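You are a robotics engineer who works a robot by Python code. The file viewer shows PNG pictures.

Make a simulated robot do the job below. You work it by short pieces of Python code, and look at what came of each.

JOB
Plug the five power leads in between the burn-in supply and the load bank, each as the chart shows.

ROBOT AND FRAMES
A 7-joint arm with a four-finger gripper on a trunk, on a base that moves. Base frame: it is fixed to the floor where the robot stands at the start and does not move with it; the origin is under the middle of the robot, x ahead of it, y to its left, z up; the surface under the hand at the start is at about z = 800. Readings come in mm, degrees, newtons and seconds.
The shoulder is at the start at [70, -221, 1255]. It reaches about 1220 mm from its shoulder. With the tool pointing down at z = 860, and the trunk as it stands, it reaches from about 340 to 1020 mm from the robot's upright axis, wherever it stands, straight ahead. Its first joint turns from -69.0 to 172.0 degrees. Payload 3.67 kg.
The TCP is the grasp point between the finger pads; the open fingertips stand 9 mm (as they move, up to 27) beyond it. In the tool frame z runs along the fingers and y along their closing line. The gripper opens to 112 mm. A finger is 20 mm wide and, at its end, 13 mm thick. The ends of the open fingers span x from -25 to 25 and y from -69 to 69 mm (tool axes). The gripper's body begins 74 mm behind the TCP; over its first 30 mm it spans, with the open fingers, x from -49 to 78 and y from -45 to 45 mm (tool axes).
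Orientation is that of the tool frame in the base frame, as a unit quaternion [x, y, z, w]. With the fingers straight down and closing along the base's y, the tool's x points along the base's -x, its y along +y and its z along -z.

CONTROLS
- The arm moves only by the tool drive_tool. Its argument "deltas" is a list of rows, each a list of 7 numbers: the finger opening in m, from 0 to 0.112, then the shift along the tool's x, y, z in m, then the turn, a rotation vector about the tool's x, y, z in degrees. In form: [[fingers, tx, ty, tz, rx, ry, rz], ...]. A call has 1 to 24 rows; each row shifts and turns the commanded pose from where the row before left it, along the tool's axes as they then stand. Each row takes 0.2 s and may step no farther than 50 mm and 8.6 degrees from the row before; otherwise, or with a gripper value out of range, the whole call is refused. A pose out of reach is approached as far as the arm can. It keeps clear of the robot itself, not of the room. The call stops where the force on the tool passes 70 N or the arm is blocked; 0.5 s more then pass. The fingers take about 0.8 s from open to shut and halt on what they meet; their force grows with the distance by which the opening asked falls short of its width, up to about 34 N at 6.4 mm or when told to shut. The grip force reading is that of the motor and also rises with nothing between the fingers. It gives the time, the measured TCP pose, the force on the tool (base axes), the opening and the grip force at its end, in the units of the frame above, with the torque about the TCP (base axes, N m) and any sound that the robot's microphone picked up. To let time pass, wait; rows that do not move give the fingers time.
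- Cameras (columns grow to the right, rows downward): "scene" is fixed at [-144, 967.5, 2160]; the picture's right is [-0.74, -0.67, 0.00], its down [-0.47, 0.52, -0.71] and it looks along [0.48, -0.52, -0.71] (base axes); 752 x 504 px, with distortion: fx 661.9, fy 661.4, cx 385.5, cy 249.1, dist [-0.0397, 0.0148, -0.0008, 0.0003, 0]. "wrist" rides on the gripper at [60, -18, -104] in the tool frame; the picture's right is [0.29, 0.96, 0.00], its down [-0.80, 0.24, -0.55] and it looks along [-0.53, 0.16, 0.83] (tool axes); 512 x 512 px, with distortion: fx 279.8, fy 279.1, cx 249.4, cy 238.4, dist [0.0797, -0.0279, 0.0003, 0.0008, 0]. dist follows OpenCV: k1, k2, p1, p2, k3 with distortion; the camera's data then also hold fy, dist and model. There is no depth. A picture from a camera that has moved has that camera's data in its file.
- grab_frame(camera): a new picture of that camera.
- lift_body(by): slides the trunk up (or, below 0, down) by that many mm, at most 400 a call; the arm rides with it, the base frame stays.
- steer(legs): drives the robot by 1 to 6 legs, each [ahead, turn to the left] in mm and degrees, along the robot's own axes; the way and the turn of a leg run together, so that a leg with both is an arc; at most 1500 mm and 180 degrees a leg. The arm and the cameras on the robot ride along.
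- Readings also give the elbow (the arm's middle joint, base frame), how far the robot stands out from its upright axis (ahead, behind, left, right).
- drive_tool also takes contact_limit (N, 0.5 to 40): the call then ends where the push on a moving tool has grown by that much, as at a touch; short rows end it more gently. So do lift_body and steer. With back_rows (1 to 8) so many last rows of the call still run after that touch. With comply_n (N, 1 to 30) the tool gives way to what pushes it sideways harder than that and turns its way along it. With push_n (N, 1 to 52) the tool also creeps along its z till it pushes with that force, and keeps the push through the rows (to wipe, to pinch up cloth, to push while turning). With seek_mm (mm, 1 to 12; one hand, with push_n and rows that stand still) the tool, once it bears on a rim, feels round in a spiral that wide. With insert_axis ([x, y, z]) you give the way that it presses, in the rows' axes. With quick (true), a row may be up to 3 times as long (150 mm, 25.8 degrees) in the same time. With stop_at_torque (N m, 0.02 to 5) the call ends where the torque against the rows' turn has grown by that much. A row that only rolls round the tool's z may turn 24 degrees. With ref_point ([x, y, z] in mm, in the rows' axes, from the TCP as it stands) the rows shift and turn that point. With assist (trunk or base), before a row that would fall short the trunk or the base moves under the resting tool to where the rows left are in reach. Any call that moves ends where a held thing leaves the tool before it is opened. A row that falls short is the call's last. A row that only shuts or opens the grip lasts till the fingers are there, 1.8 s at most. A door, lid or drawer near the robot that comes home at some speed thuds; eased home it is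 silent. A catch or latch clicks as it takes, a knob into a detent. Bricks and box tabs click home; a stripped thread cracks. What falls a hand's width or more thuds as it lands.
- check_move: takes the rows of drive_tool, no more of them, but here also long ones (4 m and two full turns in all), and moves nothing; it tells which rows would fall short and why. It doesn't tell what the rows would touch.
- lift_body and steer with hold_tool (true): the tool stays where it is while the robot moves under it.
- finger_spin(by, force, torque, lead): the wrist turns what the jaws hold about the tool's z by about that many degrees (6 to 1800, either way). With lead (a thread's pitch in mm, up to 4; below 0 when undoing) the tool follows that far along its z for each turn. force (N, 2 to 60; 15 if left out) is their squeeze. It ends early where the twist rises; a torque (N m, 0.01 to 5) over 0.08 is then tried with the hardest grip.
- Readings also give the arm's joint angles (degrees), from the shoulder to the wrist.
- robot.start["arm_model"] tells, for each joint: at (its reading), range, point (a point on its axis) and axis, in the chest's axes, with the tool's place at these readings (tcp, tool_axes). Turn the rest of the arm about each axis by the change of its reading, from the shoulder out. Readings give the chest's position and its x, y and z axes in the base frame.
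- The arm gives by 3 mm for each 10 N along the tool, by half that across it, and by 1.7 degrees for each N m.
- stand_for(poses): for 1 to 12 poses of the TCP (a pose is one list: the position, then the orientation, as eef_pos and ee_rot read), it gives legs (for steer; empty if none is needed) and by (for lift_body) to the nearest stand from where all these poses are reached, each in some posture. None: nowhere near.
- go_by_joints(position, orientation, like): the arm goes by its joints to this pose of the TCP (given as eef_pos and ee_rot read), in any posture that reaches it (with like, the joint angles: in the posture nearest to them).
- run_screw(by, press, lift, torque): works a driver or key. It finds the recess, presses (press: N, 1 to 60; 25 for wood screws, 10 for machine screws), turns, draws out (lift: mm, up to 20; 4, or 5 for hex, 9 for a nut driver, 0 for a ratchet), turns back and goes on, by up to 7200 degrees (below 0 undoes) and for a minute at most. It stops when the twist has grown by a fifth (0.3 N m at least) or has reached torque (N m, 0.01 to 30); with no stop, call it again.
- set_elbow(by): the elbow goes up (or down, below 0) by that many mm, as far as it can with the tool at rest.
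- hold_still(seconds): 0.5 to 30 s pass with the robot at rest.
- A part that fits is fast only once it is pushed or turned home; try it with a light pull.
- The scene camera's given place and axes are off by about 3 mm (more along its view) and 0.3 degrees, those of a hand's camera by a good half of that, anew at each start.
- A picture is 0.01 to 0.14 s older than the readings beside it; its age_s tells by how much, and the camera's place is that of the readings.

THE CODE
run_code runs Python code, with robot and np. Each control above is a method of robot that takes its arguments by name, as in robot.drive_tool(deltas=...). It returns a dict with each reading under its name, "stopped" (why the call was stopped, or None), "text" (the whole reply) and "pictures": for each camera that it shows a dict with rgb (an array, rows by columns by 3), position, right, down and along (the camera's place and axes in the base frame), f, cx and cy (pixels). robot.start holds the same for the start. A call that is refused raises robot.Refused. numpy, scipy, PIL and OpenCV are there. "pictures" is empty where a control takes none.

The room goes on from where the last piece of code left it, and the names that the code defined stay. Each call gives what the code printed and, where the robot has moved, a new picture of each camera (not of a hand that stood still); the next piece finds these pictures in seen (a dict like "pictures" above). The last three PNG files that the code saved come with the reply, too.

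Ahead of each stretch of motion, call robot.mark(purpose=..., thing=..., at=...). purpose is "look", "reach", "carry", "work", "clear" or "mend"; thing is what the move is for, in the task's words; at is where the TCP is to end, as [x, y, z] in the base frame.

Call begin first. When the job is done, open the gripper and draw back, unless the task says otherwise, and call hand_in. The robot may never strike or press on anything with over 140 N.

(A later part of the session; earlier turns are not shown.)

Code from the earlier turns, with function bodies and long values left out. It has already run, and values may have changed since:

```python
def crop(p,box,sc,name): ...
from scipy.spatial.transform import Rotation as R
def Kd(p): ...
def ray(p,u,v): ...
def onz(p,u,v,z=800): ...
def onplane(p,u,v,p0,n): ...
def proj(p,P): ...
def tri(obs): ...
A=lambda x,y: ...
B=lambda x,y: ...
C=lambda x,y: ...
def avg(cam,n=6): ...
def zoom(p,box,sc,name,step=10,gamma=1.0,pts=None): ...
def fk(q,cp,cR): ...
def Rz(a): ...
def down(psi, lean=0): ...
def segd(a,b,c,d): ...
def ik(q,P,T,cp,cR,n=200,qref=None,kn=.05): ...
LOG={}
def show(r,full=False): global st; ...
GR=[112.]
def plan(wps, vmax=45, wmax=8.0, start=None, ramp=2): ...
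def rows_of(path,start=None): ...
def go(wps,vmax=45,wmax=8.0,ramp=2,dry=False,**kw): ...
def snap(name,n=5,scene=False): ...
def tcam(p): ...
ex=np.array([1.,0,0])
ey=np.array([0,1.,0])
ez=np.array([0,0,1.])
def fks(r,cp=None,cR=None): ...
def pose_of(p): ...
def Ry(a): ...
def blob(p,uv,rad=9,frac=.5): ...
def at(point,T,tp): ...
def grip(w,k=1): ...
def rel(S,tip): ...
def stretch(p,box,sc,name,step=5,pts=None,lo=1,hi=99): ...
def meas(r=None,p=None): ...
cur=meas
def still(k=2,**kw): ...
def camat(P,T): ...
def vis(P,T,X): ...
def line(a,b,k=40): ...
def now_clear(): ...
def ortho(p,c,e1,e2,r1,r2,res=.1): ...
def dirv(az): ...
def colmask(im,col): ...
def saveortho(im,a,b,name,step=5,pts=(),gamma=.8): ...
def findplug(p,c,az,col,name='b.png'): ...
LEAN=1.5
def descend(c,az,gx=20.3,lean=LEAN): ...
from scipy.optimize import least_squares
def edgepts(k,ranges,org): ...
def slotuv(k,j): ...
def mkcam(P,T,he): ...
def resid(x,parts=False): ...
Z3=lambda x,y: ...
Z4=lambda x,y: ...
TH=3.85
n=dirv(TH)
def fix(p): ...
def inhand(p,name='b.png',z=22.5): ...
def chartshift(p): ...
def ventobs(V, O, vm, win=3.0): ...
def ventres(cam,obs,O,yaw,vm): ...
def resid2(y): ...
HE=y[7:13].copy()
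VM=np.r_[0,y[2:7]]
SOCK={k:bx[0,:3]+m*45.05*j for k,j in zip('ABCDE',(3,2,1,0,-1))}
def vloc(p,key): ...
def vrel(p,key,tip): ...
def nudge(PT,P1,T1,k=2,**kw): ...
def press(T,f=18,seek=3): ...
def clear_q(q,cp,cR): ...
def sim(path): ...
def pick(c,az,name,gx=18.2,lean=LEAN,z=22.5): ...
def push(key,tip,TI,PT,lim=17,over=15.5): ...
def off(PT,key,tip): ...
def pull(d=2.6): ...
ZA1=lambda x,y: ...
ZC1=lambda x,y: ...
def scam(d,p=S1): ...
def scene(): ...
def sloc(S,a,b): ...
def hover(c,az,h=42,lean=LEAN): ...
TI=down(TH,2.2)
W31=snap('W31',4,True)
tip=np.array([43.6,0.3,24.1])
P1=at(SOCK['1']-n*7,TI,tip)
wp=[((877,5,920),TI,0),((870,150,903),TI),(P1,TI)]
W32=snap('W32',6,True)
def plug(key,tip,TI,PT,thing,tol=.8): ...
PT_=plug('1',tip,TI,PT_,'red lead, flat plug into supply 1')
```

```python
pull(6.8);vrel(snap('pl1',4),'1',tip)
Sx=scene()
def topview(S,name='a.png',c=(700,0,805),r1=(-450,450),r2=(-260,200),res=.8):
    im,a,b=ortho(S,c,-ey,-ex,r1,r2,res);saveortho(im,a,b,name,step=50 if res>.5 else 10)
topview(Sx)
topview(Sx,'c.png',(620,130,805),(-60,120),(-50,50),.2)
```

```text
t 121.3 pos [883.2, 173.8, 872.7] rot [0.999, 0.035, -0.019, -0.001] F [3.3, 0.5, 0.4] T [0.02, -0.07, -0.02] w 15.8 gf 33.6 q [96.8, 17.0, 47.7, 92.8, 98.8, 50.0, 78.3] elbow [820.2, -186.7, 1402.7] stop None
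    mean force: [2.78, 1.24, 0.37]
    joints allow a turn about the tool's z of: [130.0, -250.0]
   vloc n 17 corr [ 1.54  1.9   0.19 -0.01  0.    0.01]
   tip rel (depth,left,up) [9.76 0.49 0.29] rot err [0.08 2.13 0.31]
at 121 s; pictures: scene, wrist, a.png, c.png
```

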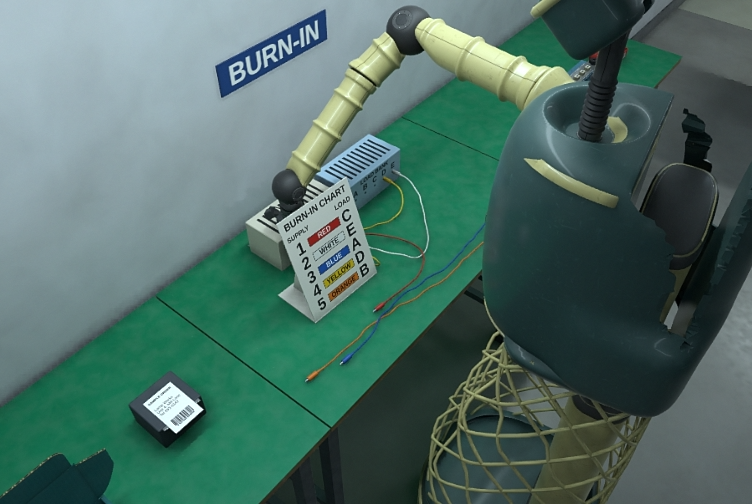

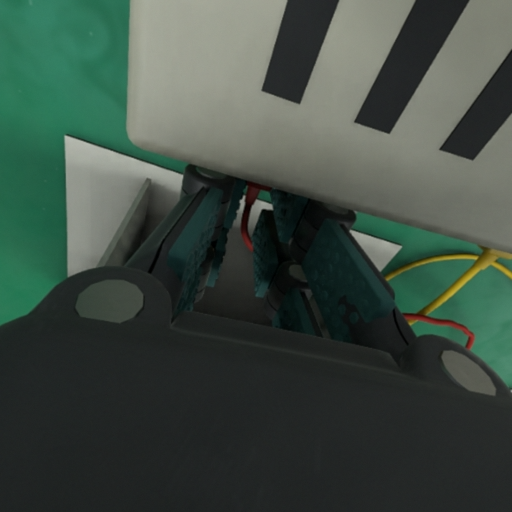

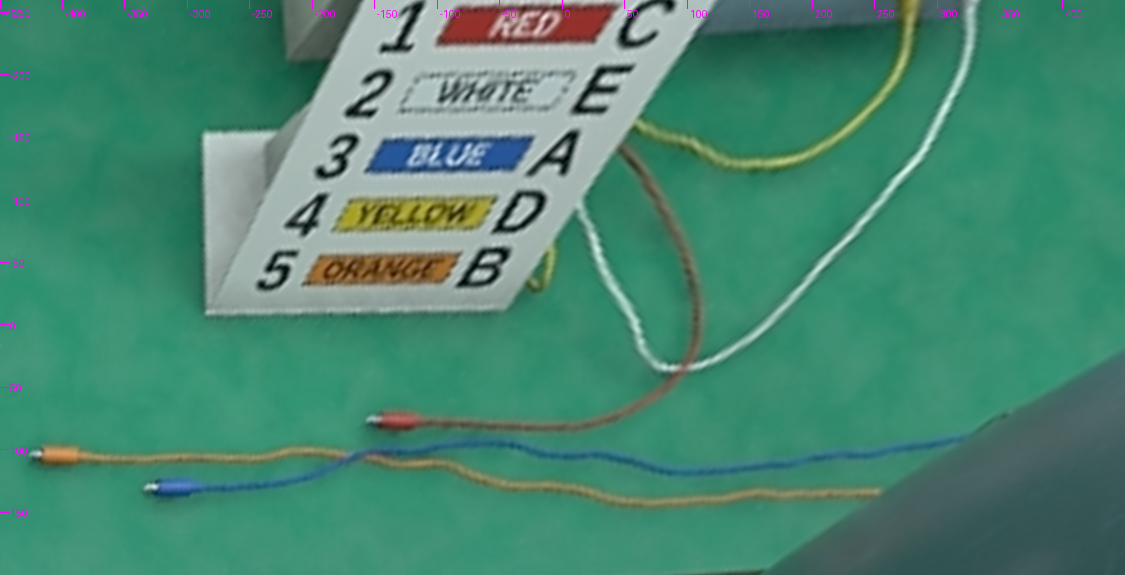

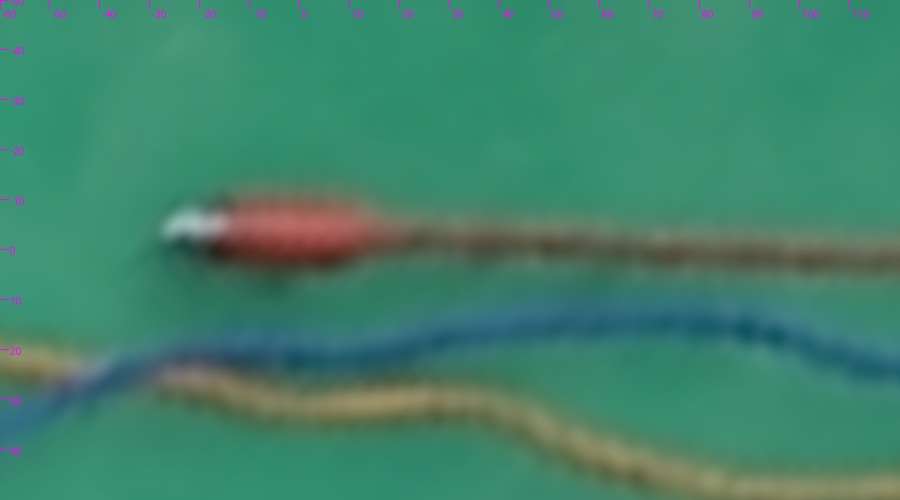

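```python
P,T=cur();Ph,Th=hover((626,132),91,36)
wp=[(P+[-1,-3,52],down(TH,2),28),((882,-5,955),down(12,LEAN)),((775,-70,955),down(40,LEAN)),((660,0,925),down(68,LEAN),24),(Ph,Th,20)]
if sim(plan(wp))>15:
    robot.mark(purpose='clear',thing='red lead, flat plug',at=wp[0][0].tolist())
    grip(28)
    robot.mark(purpose='reach',thing='red lead, round plug',at=(Ph-ez*36).tolist())
    go(wp)
    W33=snap('W33',6,True);chartshift(LOG['W33_s'])
    c,az=findplug(W33,(626,132,805),88,'red')
```

```text
sim: rows 19 min clearance forearm,ball,hand [35.61 28.61 14.32] end [113.81 130.65  57.08] q [ 98.  15.  42. 125.  68.  50.  37.] elbow [ 817. -175. 1414.]
at 121 s; pictures: none, as the robot has not moved
```

```python
wp=[(P+[0,-3,52],down(TH,2),28),((890,-10,958),down(12,LEAN)),((778,-80,955),down(40,LEAN)),((658,-5,925),down(68,LEAN),24),(Ph,Th,20)]
if sim(plan(wp))>15:
    robot.mark(purpose='clear',thing='red lead, flat plug',at=wp[0][0].tolist())
    grip(28)
    robot.mark(purpose='reach',thing='red lead, round plug',at=(Ph-ez*36).tolist())
    go(wp)
    W33=snap('W33',6,True);chartshift(LOG['W33_s'])
    c,az=findplug(W33,(626,132,805),88,'red')
```

```text
sim: rows 19 min clearance forearm,ball,hand [35.99 28.99 19.9 ] end [113.32 130.65  57.08] q [ 98.  16.  42. 125.  68.  50.  36.] elbow [ 817. -178. 1411.]
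t 121.9 pos [880.5, 175.6, 874.5] rot [0.999, 0.036, -0.018, 0.0] F [-0.7, -0.1, 0.5] T [-0.04, 0.0, 0.03] w 28.0 gf 0.0 q [96.9, 17.0, 47.6, 93.1, 98.7, 49.9, 78.5] elbow [816.3, -187.6, 1404.6] stop None
    mean force: [1.34, 0.02, 0.26]
    joints allow a turn about the tool's z of: [130.0, -250.0]
t 126.3 pos [626.1, 115.5, 864.1] rot [0.702, 0.712, -0.013, 0.011] F [-0.2, 0.1, -0.5] T [0.01, -0.01, 0.0] w 21.4 gf 0.1 q [98.0, 15.4, 42.4, 124.7, 68.9, 50.5, 35.7] elbow [815.2, -176.8, 1412.2] stop None
    joints allow a turn about the tool's z of: [180.0, -190.0]
   n 19 err [-0.1   0.37  1.05] [-0.48  0.16 -0.08]
   chart shift px [0.01 0.01]
   plug centre [624.47 130.6  805.  ] az 86.8 len 26.8 width 11.8
at 126 s; pictures: scene, wrist, b.png
```

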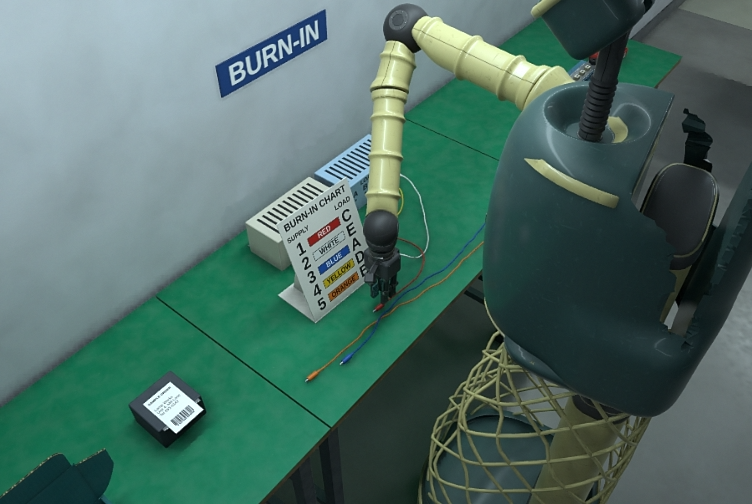

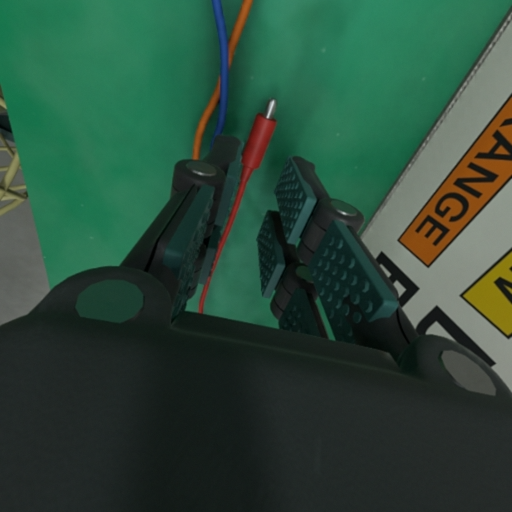

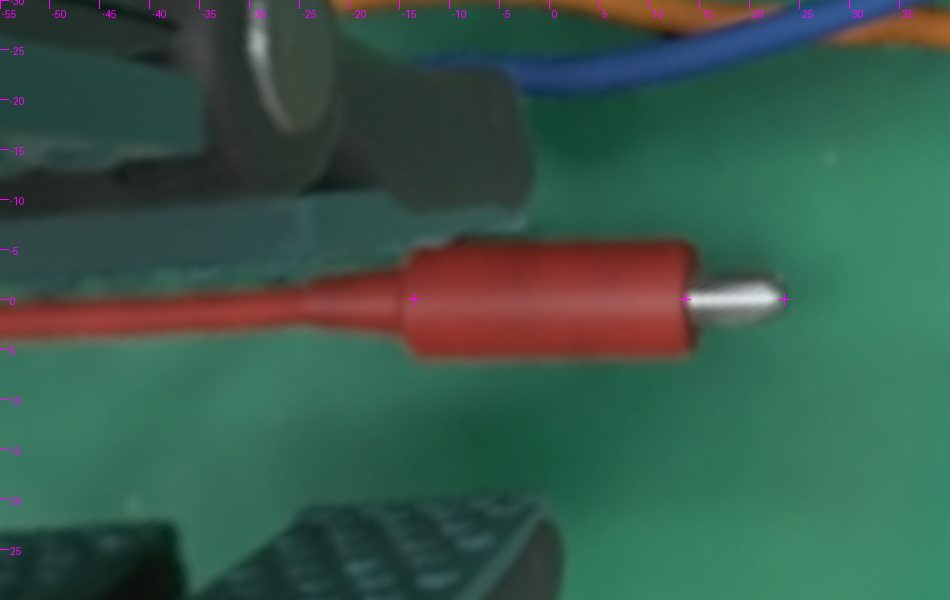

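```python
GR[0]=18
W34=pick(c+np.array([1.7,0,0]),89.5,'W34',gx=18.2,z=22.8)
```

```text
t 128.7 pos [625.7, 114.2, 828.9] rot [0.708, 0.706, -0.01, 0.006] F [0.6, 1.0, 3.0] T [-0.05, 0.03, 0.0] w 17.8 gf 0.1 q [94.5, 15.5, 41.6, 122.4, 65.4, 49.7, 37.3] elbow [819.6, -174.2, 1379.3] stop stopped in row 9: the force on the tool changed by as much as was asked; the commanded pose now lies on the row's line, as far along as the tool got
    joints allow a turn about the tool's z of: [190.0, -180.0]
    stopped in row 9: the force on the tool changed by as much as was asked; the commanded pose now lies on the row's line, as far along as the tool got
   n 9 err [0.34 1.4  5.05] [0.23 0.24 0.37]
   touch [626.35 114.52 829.52]
t 129.5 pos [626.6, 114.4, 829.7] rot [0.712, 0.703, -0.01, 0.006] F [0.7, 0.6, 1.0] T [0.01, -0.05, -0.01] w 12.0 gf 33.9 q [94.4, 15.7, 41.6, 122.5, 65.3, 49.8, 37.8] elbow [819.9, -176.1, 1378.5] stop None
    mean force: [-0.18, 0.49, 1.15]
    joints allow a turn about the tool's z of: [190.0, -180.0]
   grip at [626.39 113.53 830.06] up in tool [ -1.29  -0.29 -57.28]
at 130 s; pictures: scene, wrist, b.png
```

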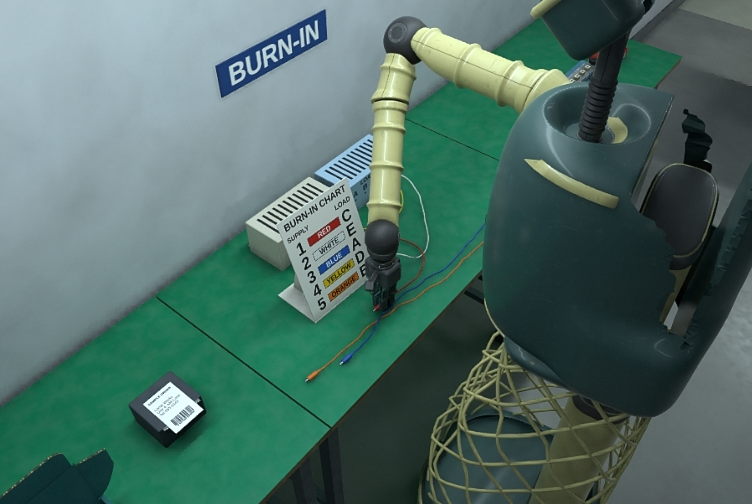

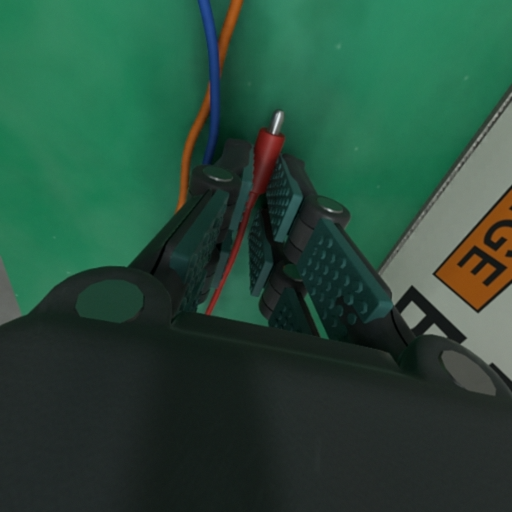

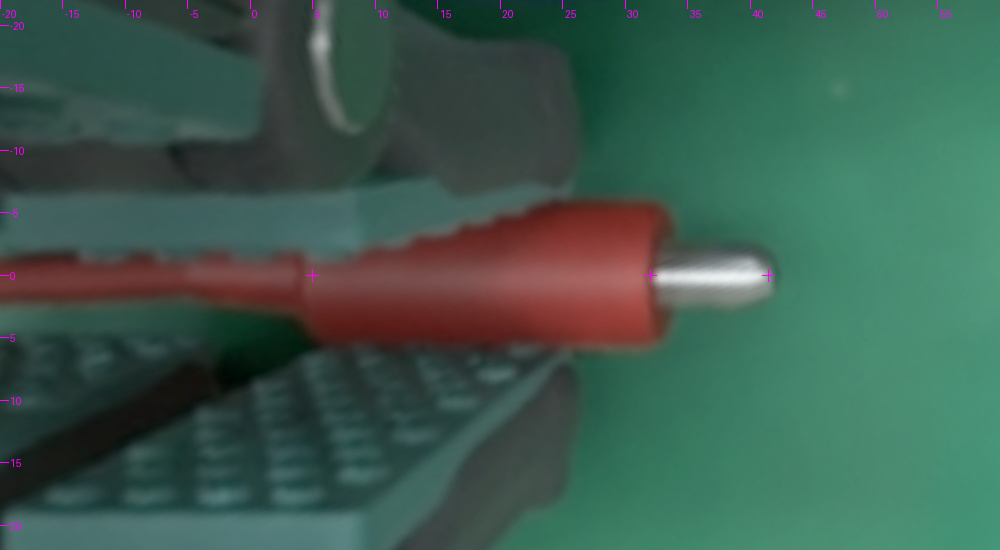

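```python
tip=np.array([41.7,0.2,24.0]);TI=down(TH,1.3);PC=at(SOCK['C']-n*9,TI,tip)
robot.mark(purpose='carry',thing='red lead, round plug to load C',at=PC.tolist())
wp=[((626,92,885),down(85,1.3),0),((660,-80,925),down(55,1.3)),((790,-192,905),down(15,1.3)),(PC-n*18,TI),(PC,TI)]
if sim(plan(wp,40))>15: go(wp,vmax=40)
W35=snap('W35',6,True);PT_=vrel(W35,'C',tip);inhand(W35,z=22.8)
Za=zoom(LOG['W35_s'],(320,130,490,330),5,'a.png',step=20)
```

```text
sim: rows 18 min clearance forearm,ball,hand [101.3  122.58  49.87] end [207.05 200.05 197.42] q [105.  52.  36. 106.  89.  48.  59.] elbow [ 709. -493. 1422.]
t 133.7 pos [893.0, -193.4, 870.7] rot [0.999, 0.037, -0.008, 0.0] F [0.7, 0.9, 0.6] T [-0.03, 0.02, 0.02] w 12.0 gf 34.3 q [104.6, 52.1, 36.0, 106.2, 88.2, 47.4, 59.0] elbow [711.3, -488.5, 1426.0] stop None
    joints allow a turn about the tool's z of: [110.0, -230.0]
   n 18 err [ 1.34  1.14 -1.08] [ 0.08 -0.36  0.4 ]
   vloc n 1 corr [-0.03  0.67 -0.25 -0.    0.01  0.01]
   tip rel (depth,left,up) [-7.42  2.04 -1.07] rot err [0.04 0.94 0.41]
at 134 s; pictures: scene, wrist, b.png, a.png
```

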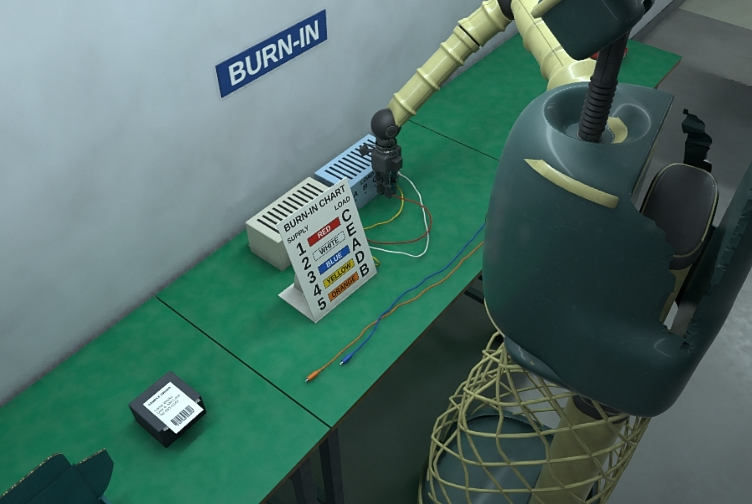

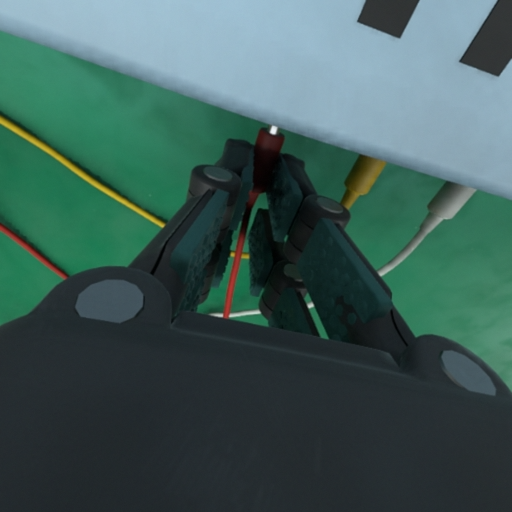

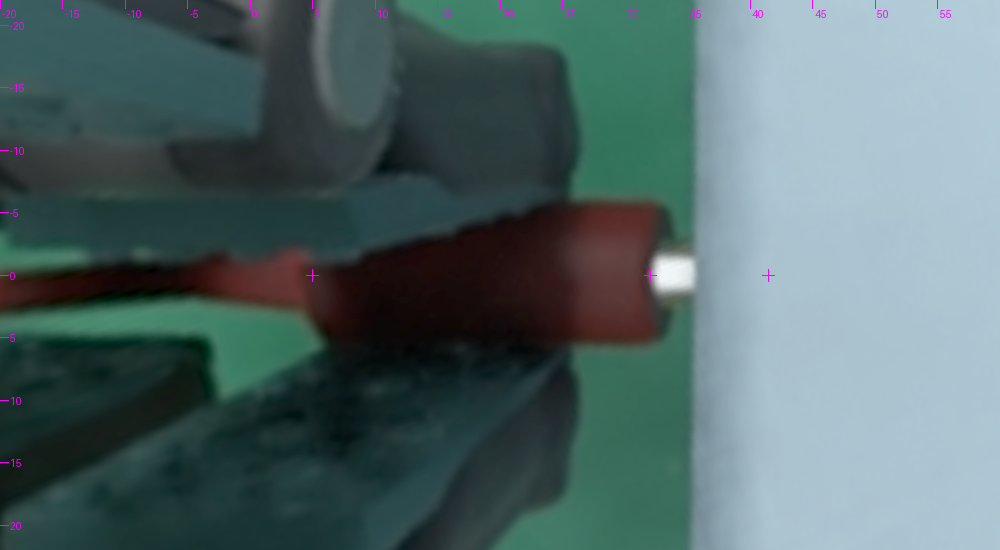

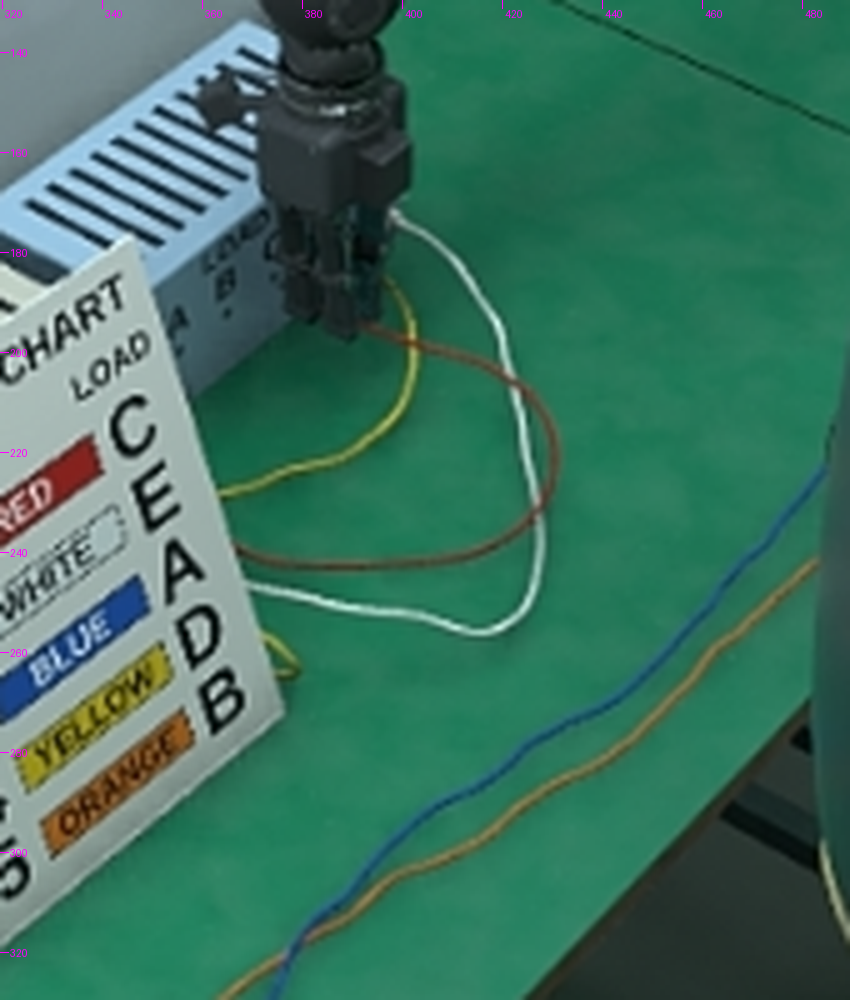

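```python
def vloc(p,key):
    O=SOCK['3' if key in '12345' else 'C'];P,T=meas(p['st'],p);P=P+[1.4,.3,-.2]
    mk=lambda d:(P+d[:3],R.from_rotvec(np.radians(d[3:])).as_matrix()@T)
    def ob(d,w):
        V=mkcam(*mk(d),HE);V['rgb']=p['rgb'];return ventobs(V,O,VM,w)
    obs=max([ob(np.array([dx,dy,0,0,0,0.]),2.4) for dx in(-1.5,0,1.5) for dy in(-1.5,0,1.5)],key=len)
    f=lambda d:np.r_[ventres(mkcam(*mk(d),HE),obs,O,TH,VM),d/[.8,.8,.6,.1,.1,.1]]
    d=least_squares(f,np.zeros(6),loss='soft_l1').x
    obs=ob(d,1.2)
    d=least_squares(f,d,loss='soft_l1').x
    print('   vloc n',len(obs),'corr',d);return mk(d)
tip=np.array([41.7,0.0,24.0])
PT_=vrel(W35,'C',tip)
```

```text
vloc n 6 corr [ 0.91  0.73  0.2  -0.01 -0.    0.02]
   tip rel (depth,left,up) [-5.05  2.45 -0.82] rot err [0.04 0.94 0.42]
at 134 s; pictures: none, as the robot has not moved
```

```python
PT_=plug('C',tip,TI,PT_,'red lead, round plug into load C')
```

```text
t 134.9 pos [897.4, -196.1, 872.5] rot [0.999, 0.035, -0.009, 0.0] F [0.0, 0.1, 0.2] T [-0.04, 0.02, 0.01] w 12.0 gf 33.4 q [104.7, 52.3, 36.0, 105.9, 88.7, 47.6, 58.6] elbow [710.2, -489.8, 1422.3] stop None
    joints allow a turn about the tool's z of: [110.0, -230.0]
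   vloc n 10 corr [ 0.59  0.01  0.08  0.01  0.   -0.01]
   tip rel (depth,left,up) [-2.8  -1.68 -0.02] rot err [0.03 1.07 0.1 ]
t 135.6 pos [896.1, -195.2, 872.4] rot [0.999, 0.034, -0.01, 0.0] F [-0.5, 0.5, -0.7] T [0.02, 0.06, -0.02] w 12.0 gf 33.5 q [104.7, 52.2, 36.0, 105.9, 88.7, 47.6, 58.9] elbow [709.2, -492.1, 1424.3] stop None
    joints allow a turn about the tool's z of: [110.0, -230.0]
   vloc n 9 corr [ 0.7   0.4  -0.07 -0.    0.    0.  ]
   tip rel (depth,left,up) [-3.    0.17  0.23] rot err [0.02 1.1  0.  ]
t 138.6 pos [909.1, -194.1, 872.9] rot [0.999, 0.033, -0.012, 0.001] F [-12.6, -2.7, 3.5] T [-0.07, 0.17, -0.07] w 12.0 gf 34.3 q [104.1, 51.2, 36.7, 103.7, 91.0, 48.0, 56.7] elbow [713.6, -484.5, 1423.9] stop None
    joints allow a turn about the tool's z of: [110.0, -220.0]
    heard: snap
   chart shift px [0.02 0.02]
   vloc n 25 corr [ 0.09  0.29  0.25 -0.03 -0.   -0.04]
   tip rel (depth,left,up) [10.04  0.36  0.28] rot err [-0.09  1.45 -0.07]
at 139 s; pictures: scene, wrist
```

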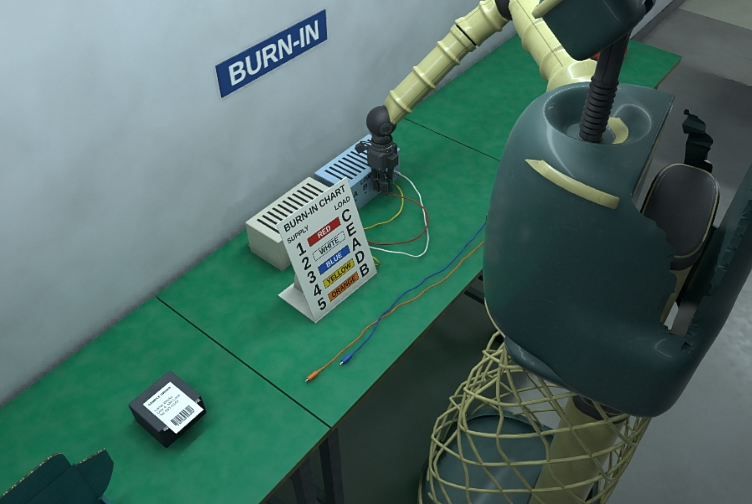

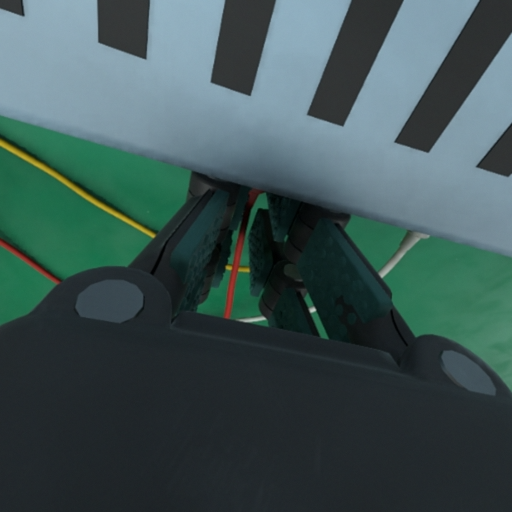

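```python
pull(6.3);vrel(snap('plC',4),'C',tip)
P,T=cur();Ph,Th=hover((617,-377),-85)
wp=[(P+[-6,0,42],down(TH,1.5),28),((780,-300,925),down(-42,LEAN)),(Ph,Th,28)]
sim(plan(wp));go(wp+[(Ph-ez*42,)],dry=True);
```

```text
t 140.1 pos [908.9, -194.0, 872.7] rot [0.999, 0.032, -0.009, 0.0] F [2.8, -1.7, -1.4] T [-0.02, 0.0, -0.08] w 12.0 gf 33.8 q [104.4, 51.4, 36.5, 104.2, 90.1, 47.7, 57.6] elbow [713.7, -487.2, 1419.3] stop None
    mean force: [2.11, -1.81, -0.98]
    joints allow a turn about the tool's z of: [110.0, -230.0]
   vloc n 24 corr [-0.2   0.51 -0.06 -0.03  0.   -0.02]
   tip rel (depth,left,up) [9.98 0.41 0.37] rot err [-0.06  1.03 -0.16]
   sim: rows 15 min clearance forearm,ball,hand [212.31 205.31 197.57] end [407.78 400.78 370.03] q [118. 106.  25. 134.  58.  69. 136.] elbow [ 315. -693. 1275.]
16 rows every row is in reach
at 140 s; pictures: scene, wrist
```

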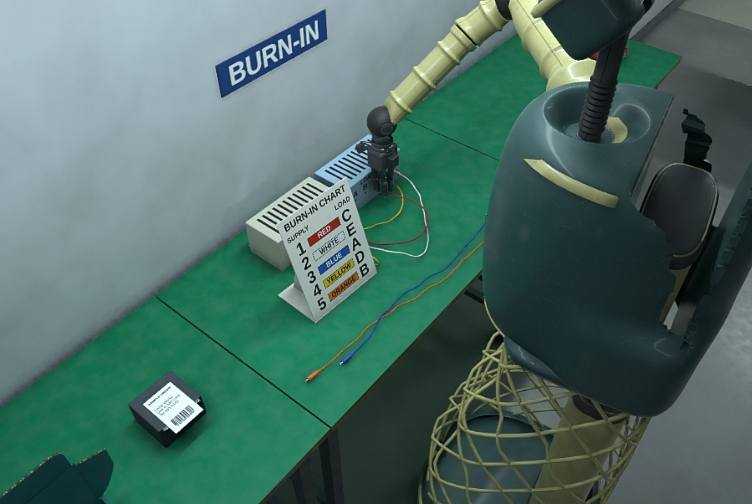

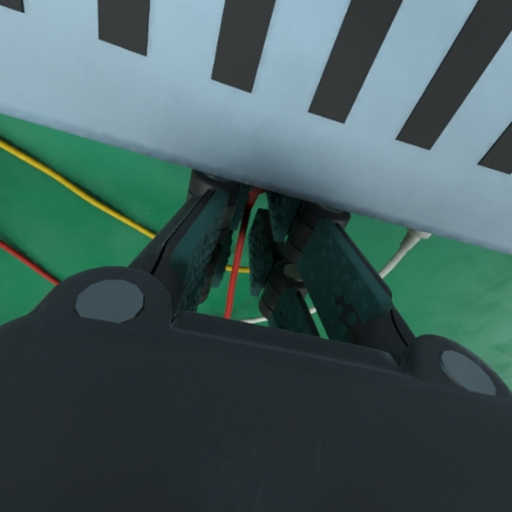

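```python
robot.mark(purpose='clear',thing='red lead, round plug',at=wp[0][0].tolist())
grip(28)
robot.mark(purpose='reach',thing='blue lead, flat plug',at=(Ph-ez*42).tolist())
go(wp)
W36=snap('W36',6,True)
c,az=findplug(W36,(617,-377,806),-85,'blue')
```

```text
t 140.9 pos [908.0, -193.0, 872.1] rot [0.999, 0.037, -0.009, 0.001] F [-0.3, 0.1, 1.0] T [-0.01, -0.02, 0.01] w 27.6 gf 0.1 q [104.4, 51.4, 36.5, 104.3, 90.0, 47.6, 57.1] elbow [713.7, -487.2, 1419.3] stop None
    mean force: [1.16, -0.71, -0.65]
    joints allow a turn about the tool's z of: [110.0, -230.0]
t 144.4 pos [614.2, -355.6, 868.4] rot [0.737, -0.676, -0.01, -0.011] F [-0.2, -0.2, 0.1] T [-0.01, 0.01, 0.01] w 27.6 gf 0.1 q [117.2, 105.3, 25.2, 134.1, 57.5, 67.6, 137.2] elbow [324.4, -693.1, 1282.8] stop None
    joints allow a turn about the tool's z of: [60.0, -310.0]
   n 15 err [-1.75  2.76 -0.4 ] [ 0.21 -0.15 -0.09]
   plug centre [ 618.35 -377.17  806.  ] az -85.9 len 27.2 width 16.2
at 144 s; pictures: scene, wrist, b.png
```

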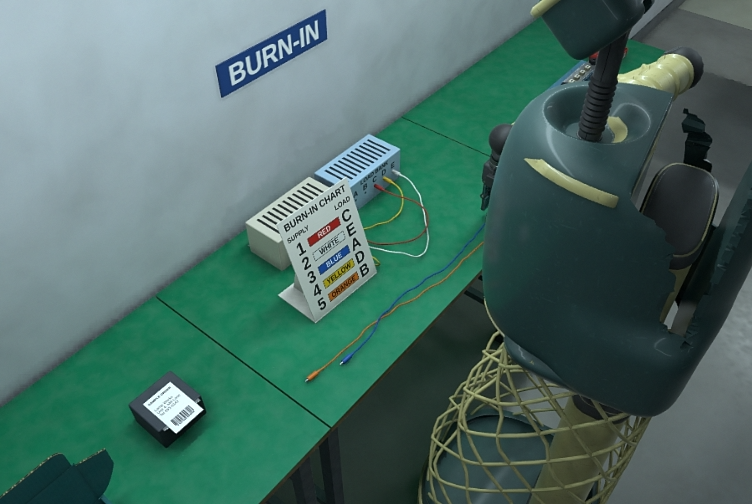

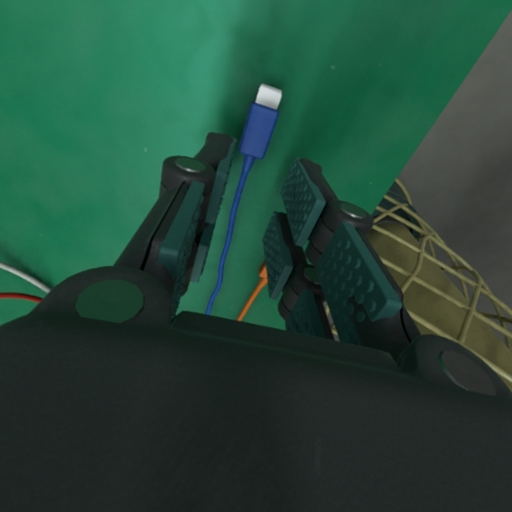

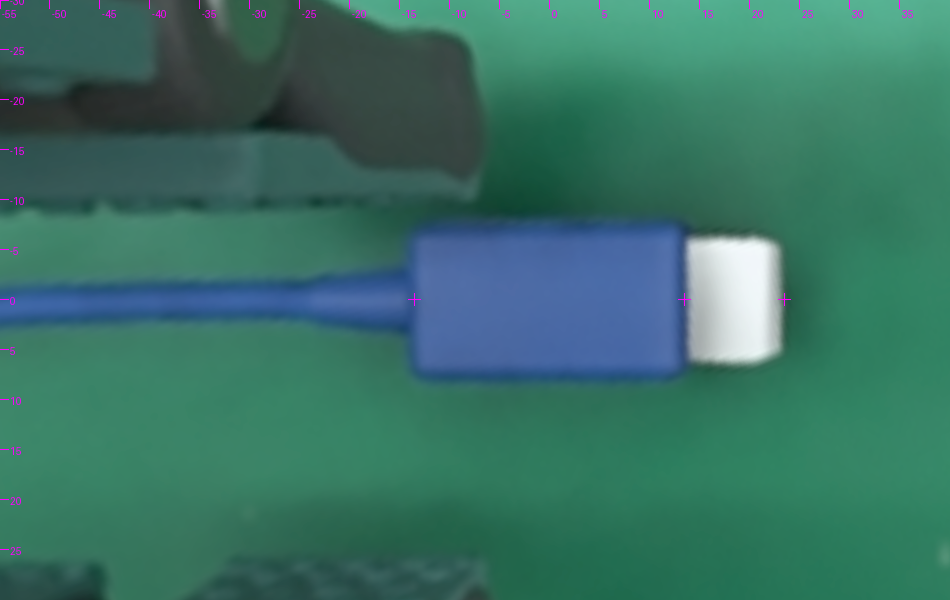

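```python
W37=pick(c,az,'W37',gx=17.5,lean=1.5)
```

```text
t 147.1 pos [617.2, -361.9, 828.4] rot [0.731, -0.682, -0.011, -0.006] F [-0.9, -1.7, 2.0] T [-0.08, -0.02, -0.02] w 27.6 gf 0.1 q [120.1, 99.6, 15.9, 130.1, 55.4, 60.6, 141.9] elbow [367.6, -690.5, 1295.8] stop stopped in row 10: the force on the tool changed by as much as was asked; the commanded pose now lies on the row's line, as far along as the tool got
    joints allow a turn about the tool's z of: [60.0, -320.0]
    stopped in row 10: the force on the tool changed by as much as was asked; the commanded pose now lies on the row's line, as far along as the tool got
   n 10 err [ 0.27 -1.5   4.54] [-0.2   0.31 -0.17]
   touch [ 617.42 -361.93  828.99]
t 147.7 pos [617.8, -360.0, 828.0] rot [0.73, -0.683, -0.01, -0.006] F [1.2, 0.3, 0.6] T [-0.01, 0.01, 0.06] w 16.6 gf 33.6 q [120.1, 99.6, 15.8, 130.1, 55.3, 60.5, 142.0] elbow [367.6, -690.5, 1295.8] stop None
    mean force: [0.1, -0.46, 1.4]
    joints allow a turn about the tool's z of: [60.0, -320.0]
   grip at [ 617.34 -361.17  828.57] up in tool [ -1.3    0.3  -57.28]
at 148 s; pictures: scene, wrist, b.png
```

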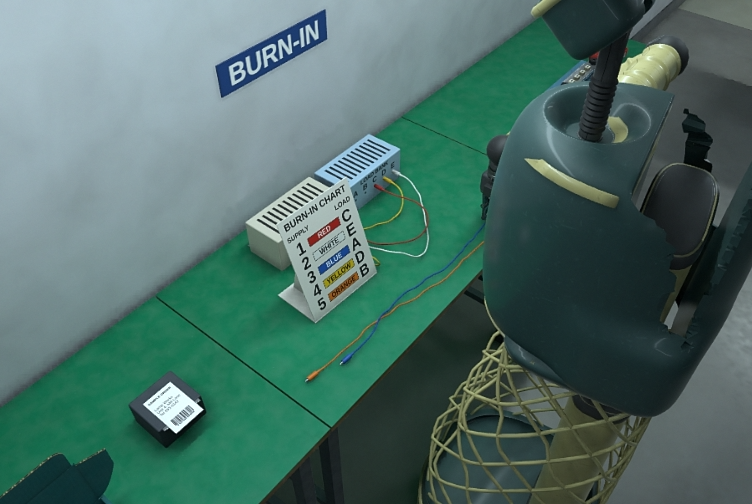

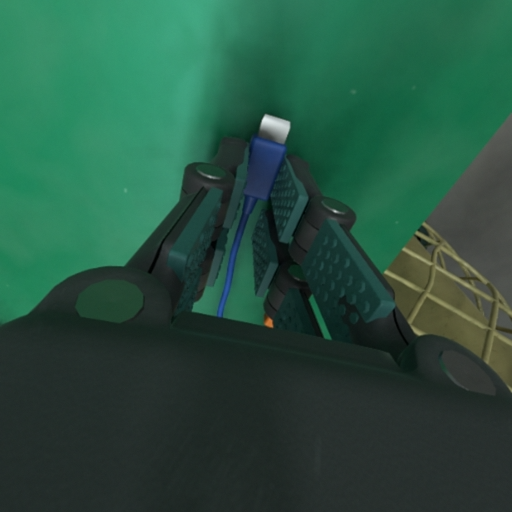

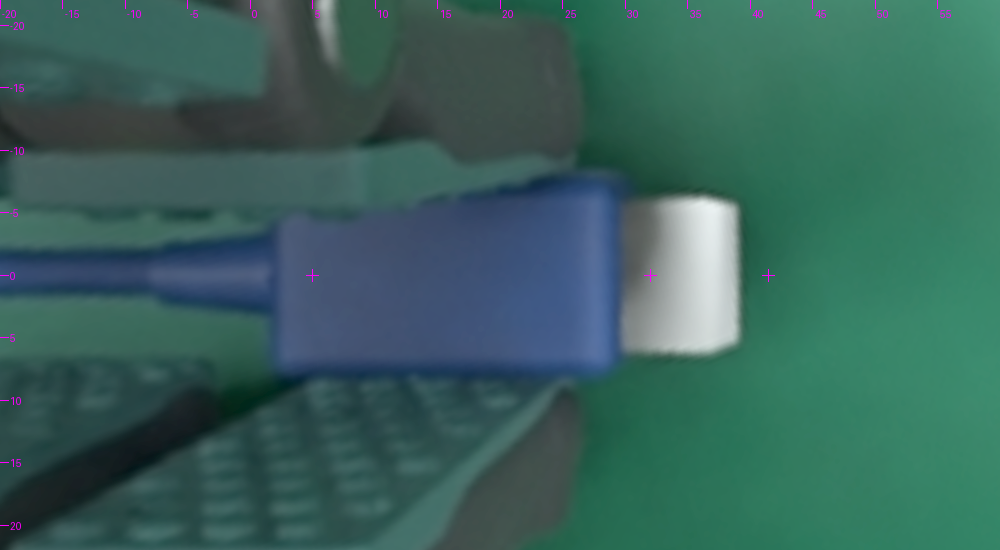

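```python
tip=np.array([38.9,0.15,24.4]);TI=down(TH,1.2);P3=at(SOCK['3']-n*7,TI,tip)
robot.mark(purpose='carry',thing='blue lead, flat plug to supply 3',at=P3.tolist())
wp=[((635,-340,890),down(-76,1.3),0),((755,-205,950),down(-38,1.3)),((850,-45,940),down(-8,1.3))]
if sim(plan(wp,42))>15: go(wp,vmax=42)
W38=snap('W38',4,True);inhand(W38)
Za=zoom(LOG['W38_s'],(260,130,490,390),4,'a.png',step=20)
wp=[((878,30,918),TI,0),((878,78,902),TI),(P3,TI)]
sim(plan(wp,24))
```

```text
sim: rows 15 min clearance forearm,ball,hand [76.11 69.11 36.54] end [76.11 69.11 36.54] q [107.  42.  42. 114.  89.  52.  87.] elbow [ 756. -409. 1461.]
t 151.2 pos [849.5, -46.0, 938.8] rot [0.998, -0.068, -0.01, 0.0] F [-0.3, 1.1, -0.1] T [-0.01, -0.01, -0.03] w 16.1 gf 33.8 q [107.5, 41.6, 41.4, 113.9, 89.2, 51.3, 87.4] elbow [755.0, -406.7, 1461.3] stop None
    joints allow a turn about the tool's z of: [80.0, -260.0]
   n 15 err [-1.01 -0.54 -0.07] [ 0.03 -0.16  0.24]
   sim: rows 9 min clearance forearm,ball,hand [23.75 17.09 11.59] end [23.75 17.09 11.59] q [ 98.  26.  46. 100.  92.  49.  79.] elbow [ 809. -273. 1408.]
at 151 s; pictures: scene, wrist, b.png, a.png
```

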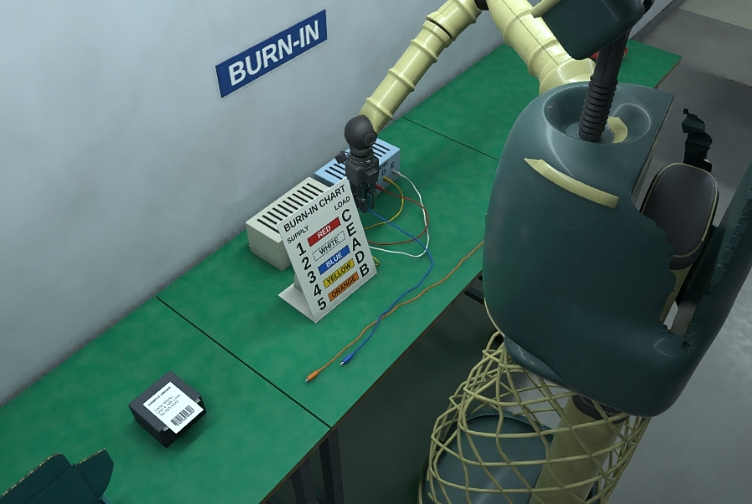

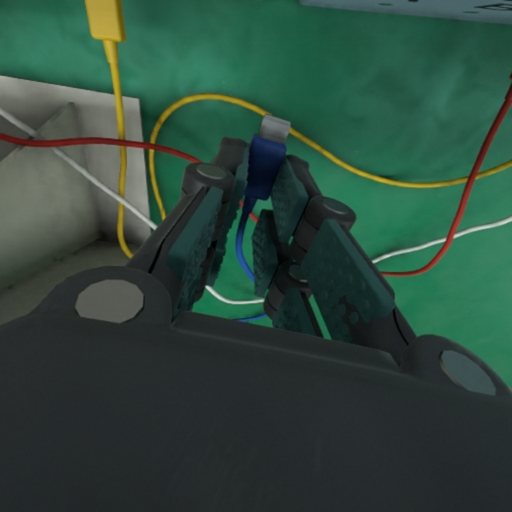

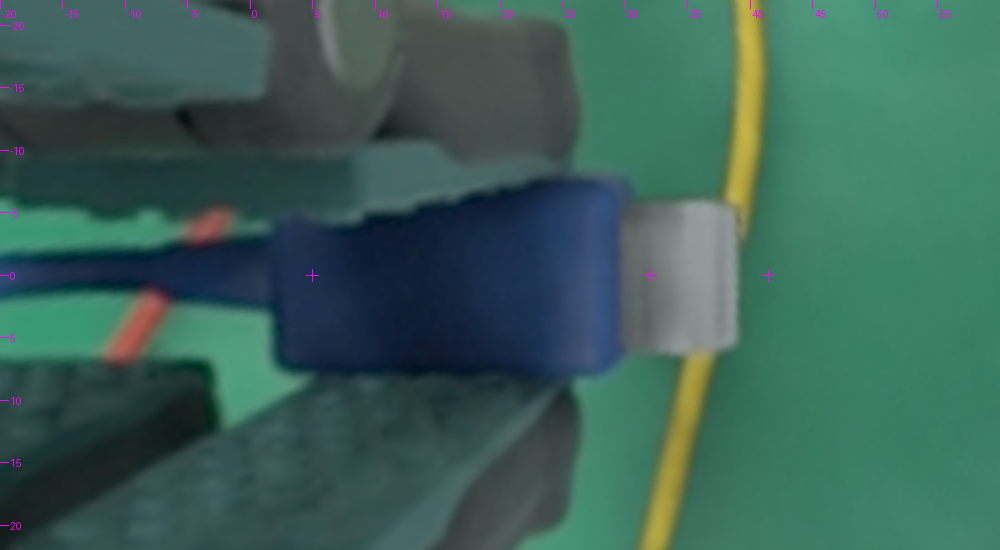

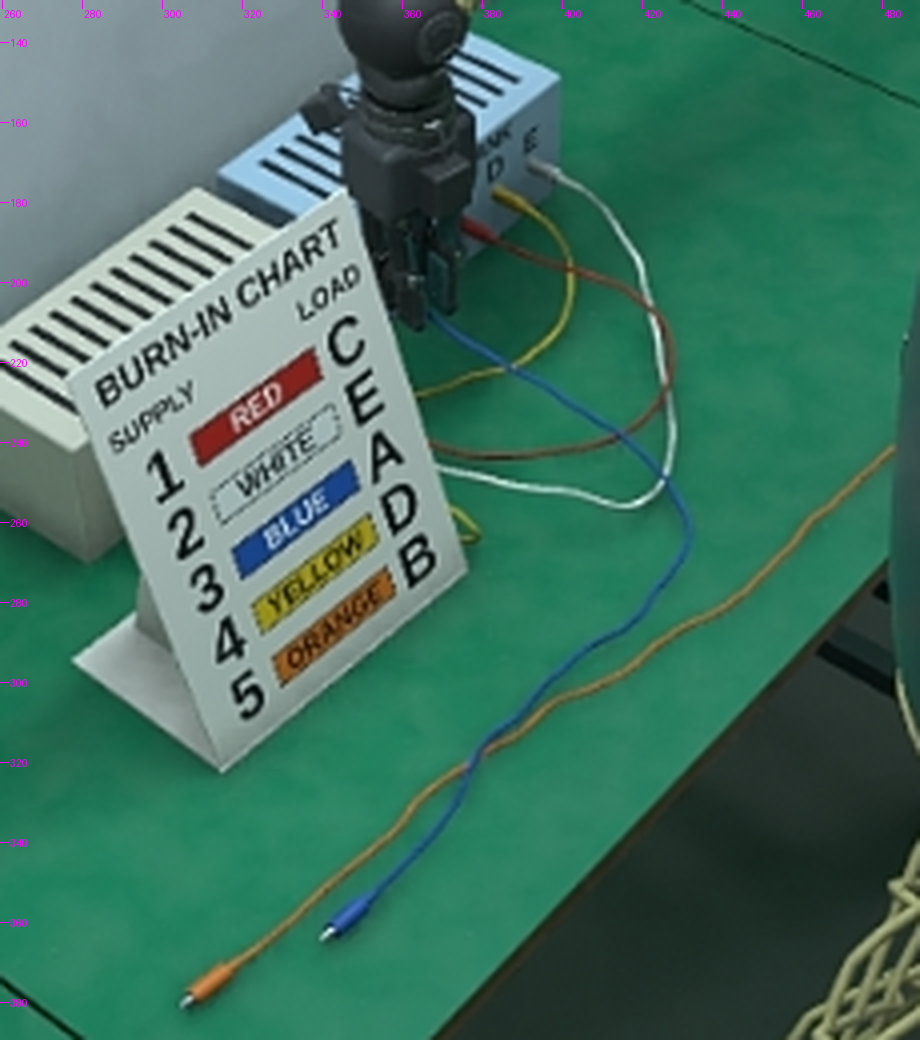

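```python
V=fix(W38);print('red',onplane(V,16,142,[840,92,0],ey),'white',onplane(V,36,132,[840,92,0],ey),'gusset foot',onz(V,73,102,803))
tip=np.array([38.8,0.35,24.3]);P3=at(SOCK['3']-n*7,TI,tip)
wp=[((878,30,918),TI,0),((878,80,902),TI),(P3,TI)]
if sim(plan(wp,24))>10: go(wp,vmax=24)
W39=snap('W39',6,True);PT_=vrel(W39,'3',tip);chartshift(LOG['W39_s']);now_clear()
```

```text
red [839.56  92.   870.71] white [840.49  92.   851.73] gusset foot [850.41  91.61 803.  ]
   sim: rows 10 min clearance forearm,ball,hand [23.82 17.18 11.69] end [23.82 17.18 11.69] q [ 98.  26.  46. 100.  92.  49.  79.] elbow [ 809. -273. 1408.]
t 153.5 pos [878.8, 85.8, 873.3] rot [0.999, 0.033, -0.01, -0.001] F [0.5, -0.2, 0.4] T [-0.02, 0.0, 0.03] w 16.1 gf 33.8 q [97.6, 26.6, 46.7, 100.1, 91.9, 49.7, 79.2] elbow [807.7, -276.5, 1405.6] stop None
    joints allow a turn about the tool's z of: [90.0, -250.0]
   n 10 err [1.11 0.02 0.83] [ 0.18 -0.02 -0.1 ]
   vloc n 10 corr [-0.05  0.25  0.36 -0.   -0.01 -0.01]
   tip rel (depth,left,up) [-4.49  0.41  1.02] rot err [ 0.17  1.16 -0.1 ]
   chart shift px [0.02 0.01]
   clearance now [25.24 18.63 13.22]
at 154 s; pictures: scene, wrist
```

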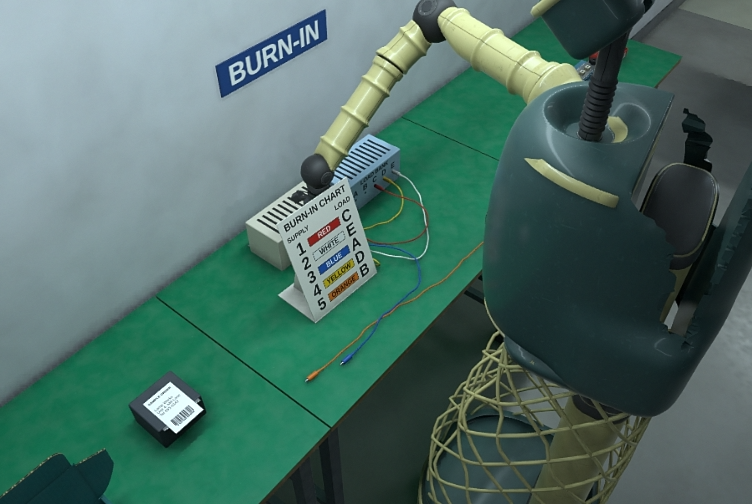

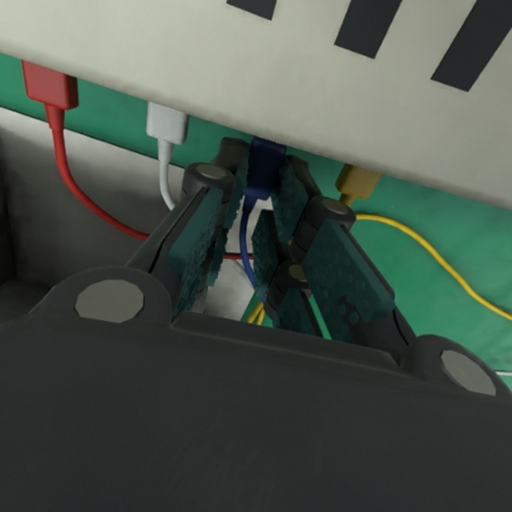

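```python
for k in SOCK: SOCK[k]=SOCK[k]+ez*.25
PT_=plug('3',tip,TI,PT_,'blue lead, flat plug into supply 3',tol=.9)
```

```text
t 156.8 pos [892.7, 86.8, 873.1] rot [0.999, 0.032, -0.014, 0.0] F [-12.3, -1.9, 2.9] T [-0.03, 0.17, 0.0] w 16.1 gf 33.4 q [97.0, 26.4, 47.3, 97.6, 94.0, 50.3, 76.3] elbow [810.0, -269.3, 1398.6] stop None
    joints allow a turn about the tool's z of: [140.0, -240.0]
    heard: snap
   chart shift px [0.02 0.03]
   vloc n 29 corr [ 0.36  0.19  0.22 -0.01 -0.   -0.04]
   tip rel (depth,left,up) [10.05 -0.13  0.02] rot err [ 0.11  1.66 -0.2 ]
at 157 s; pictures: scene, wrist
```

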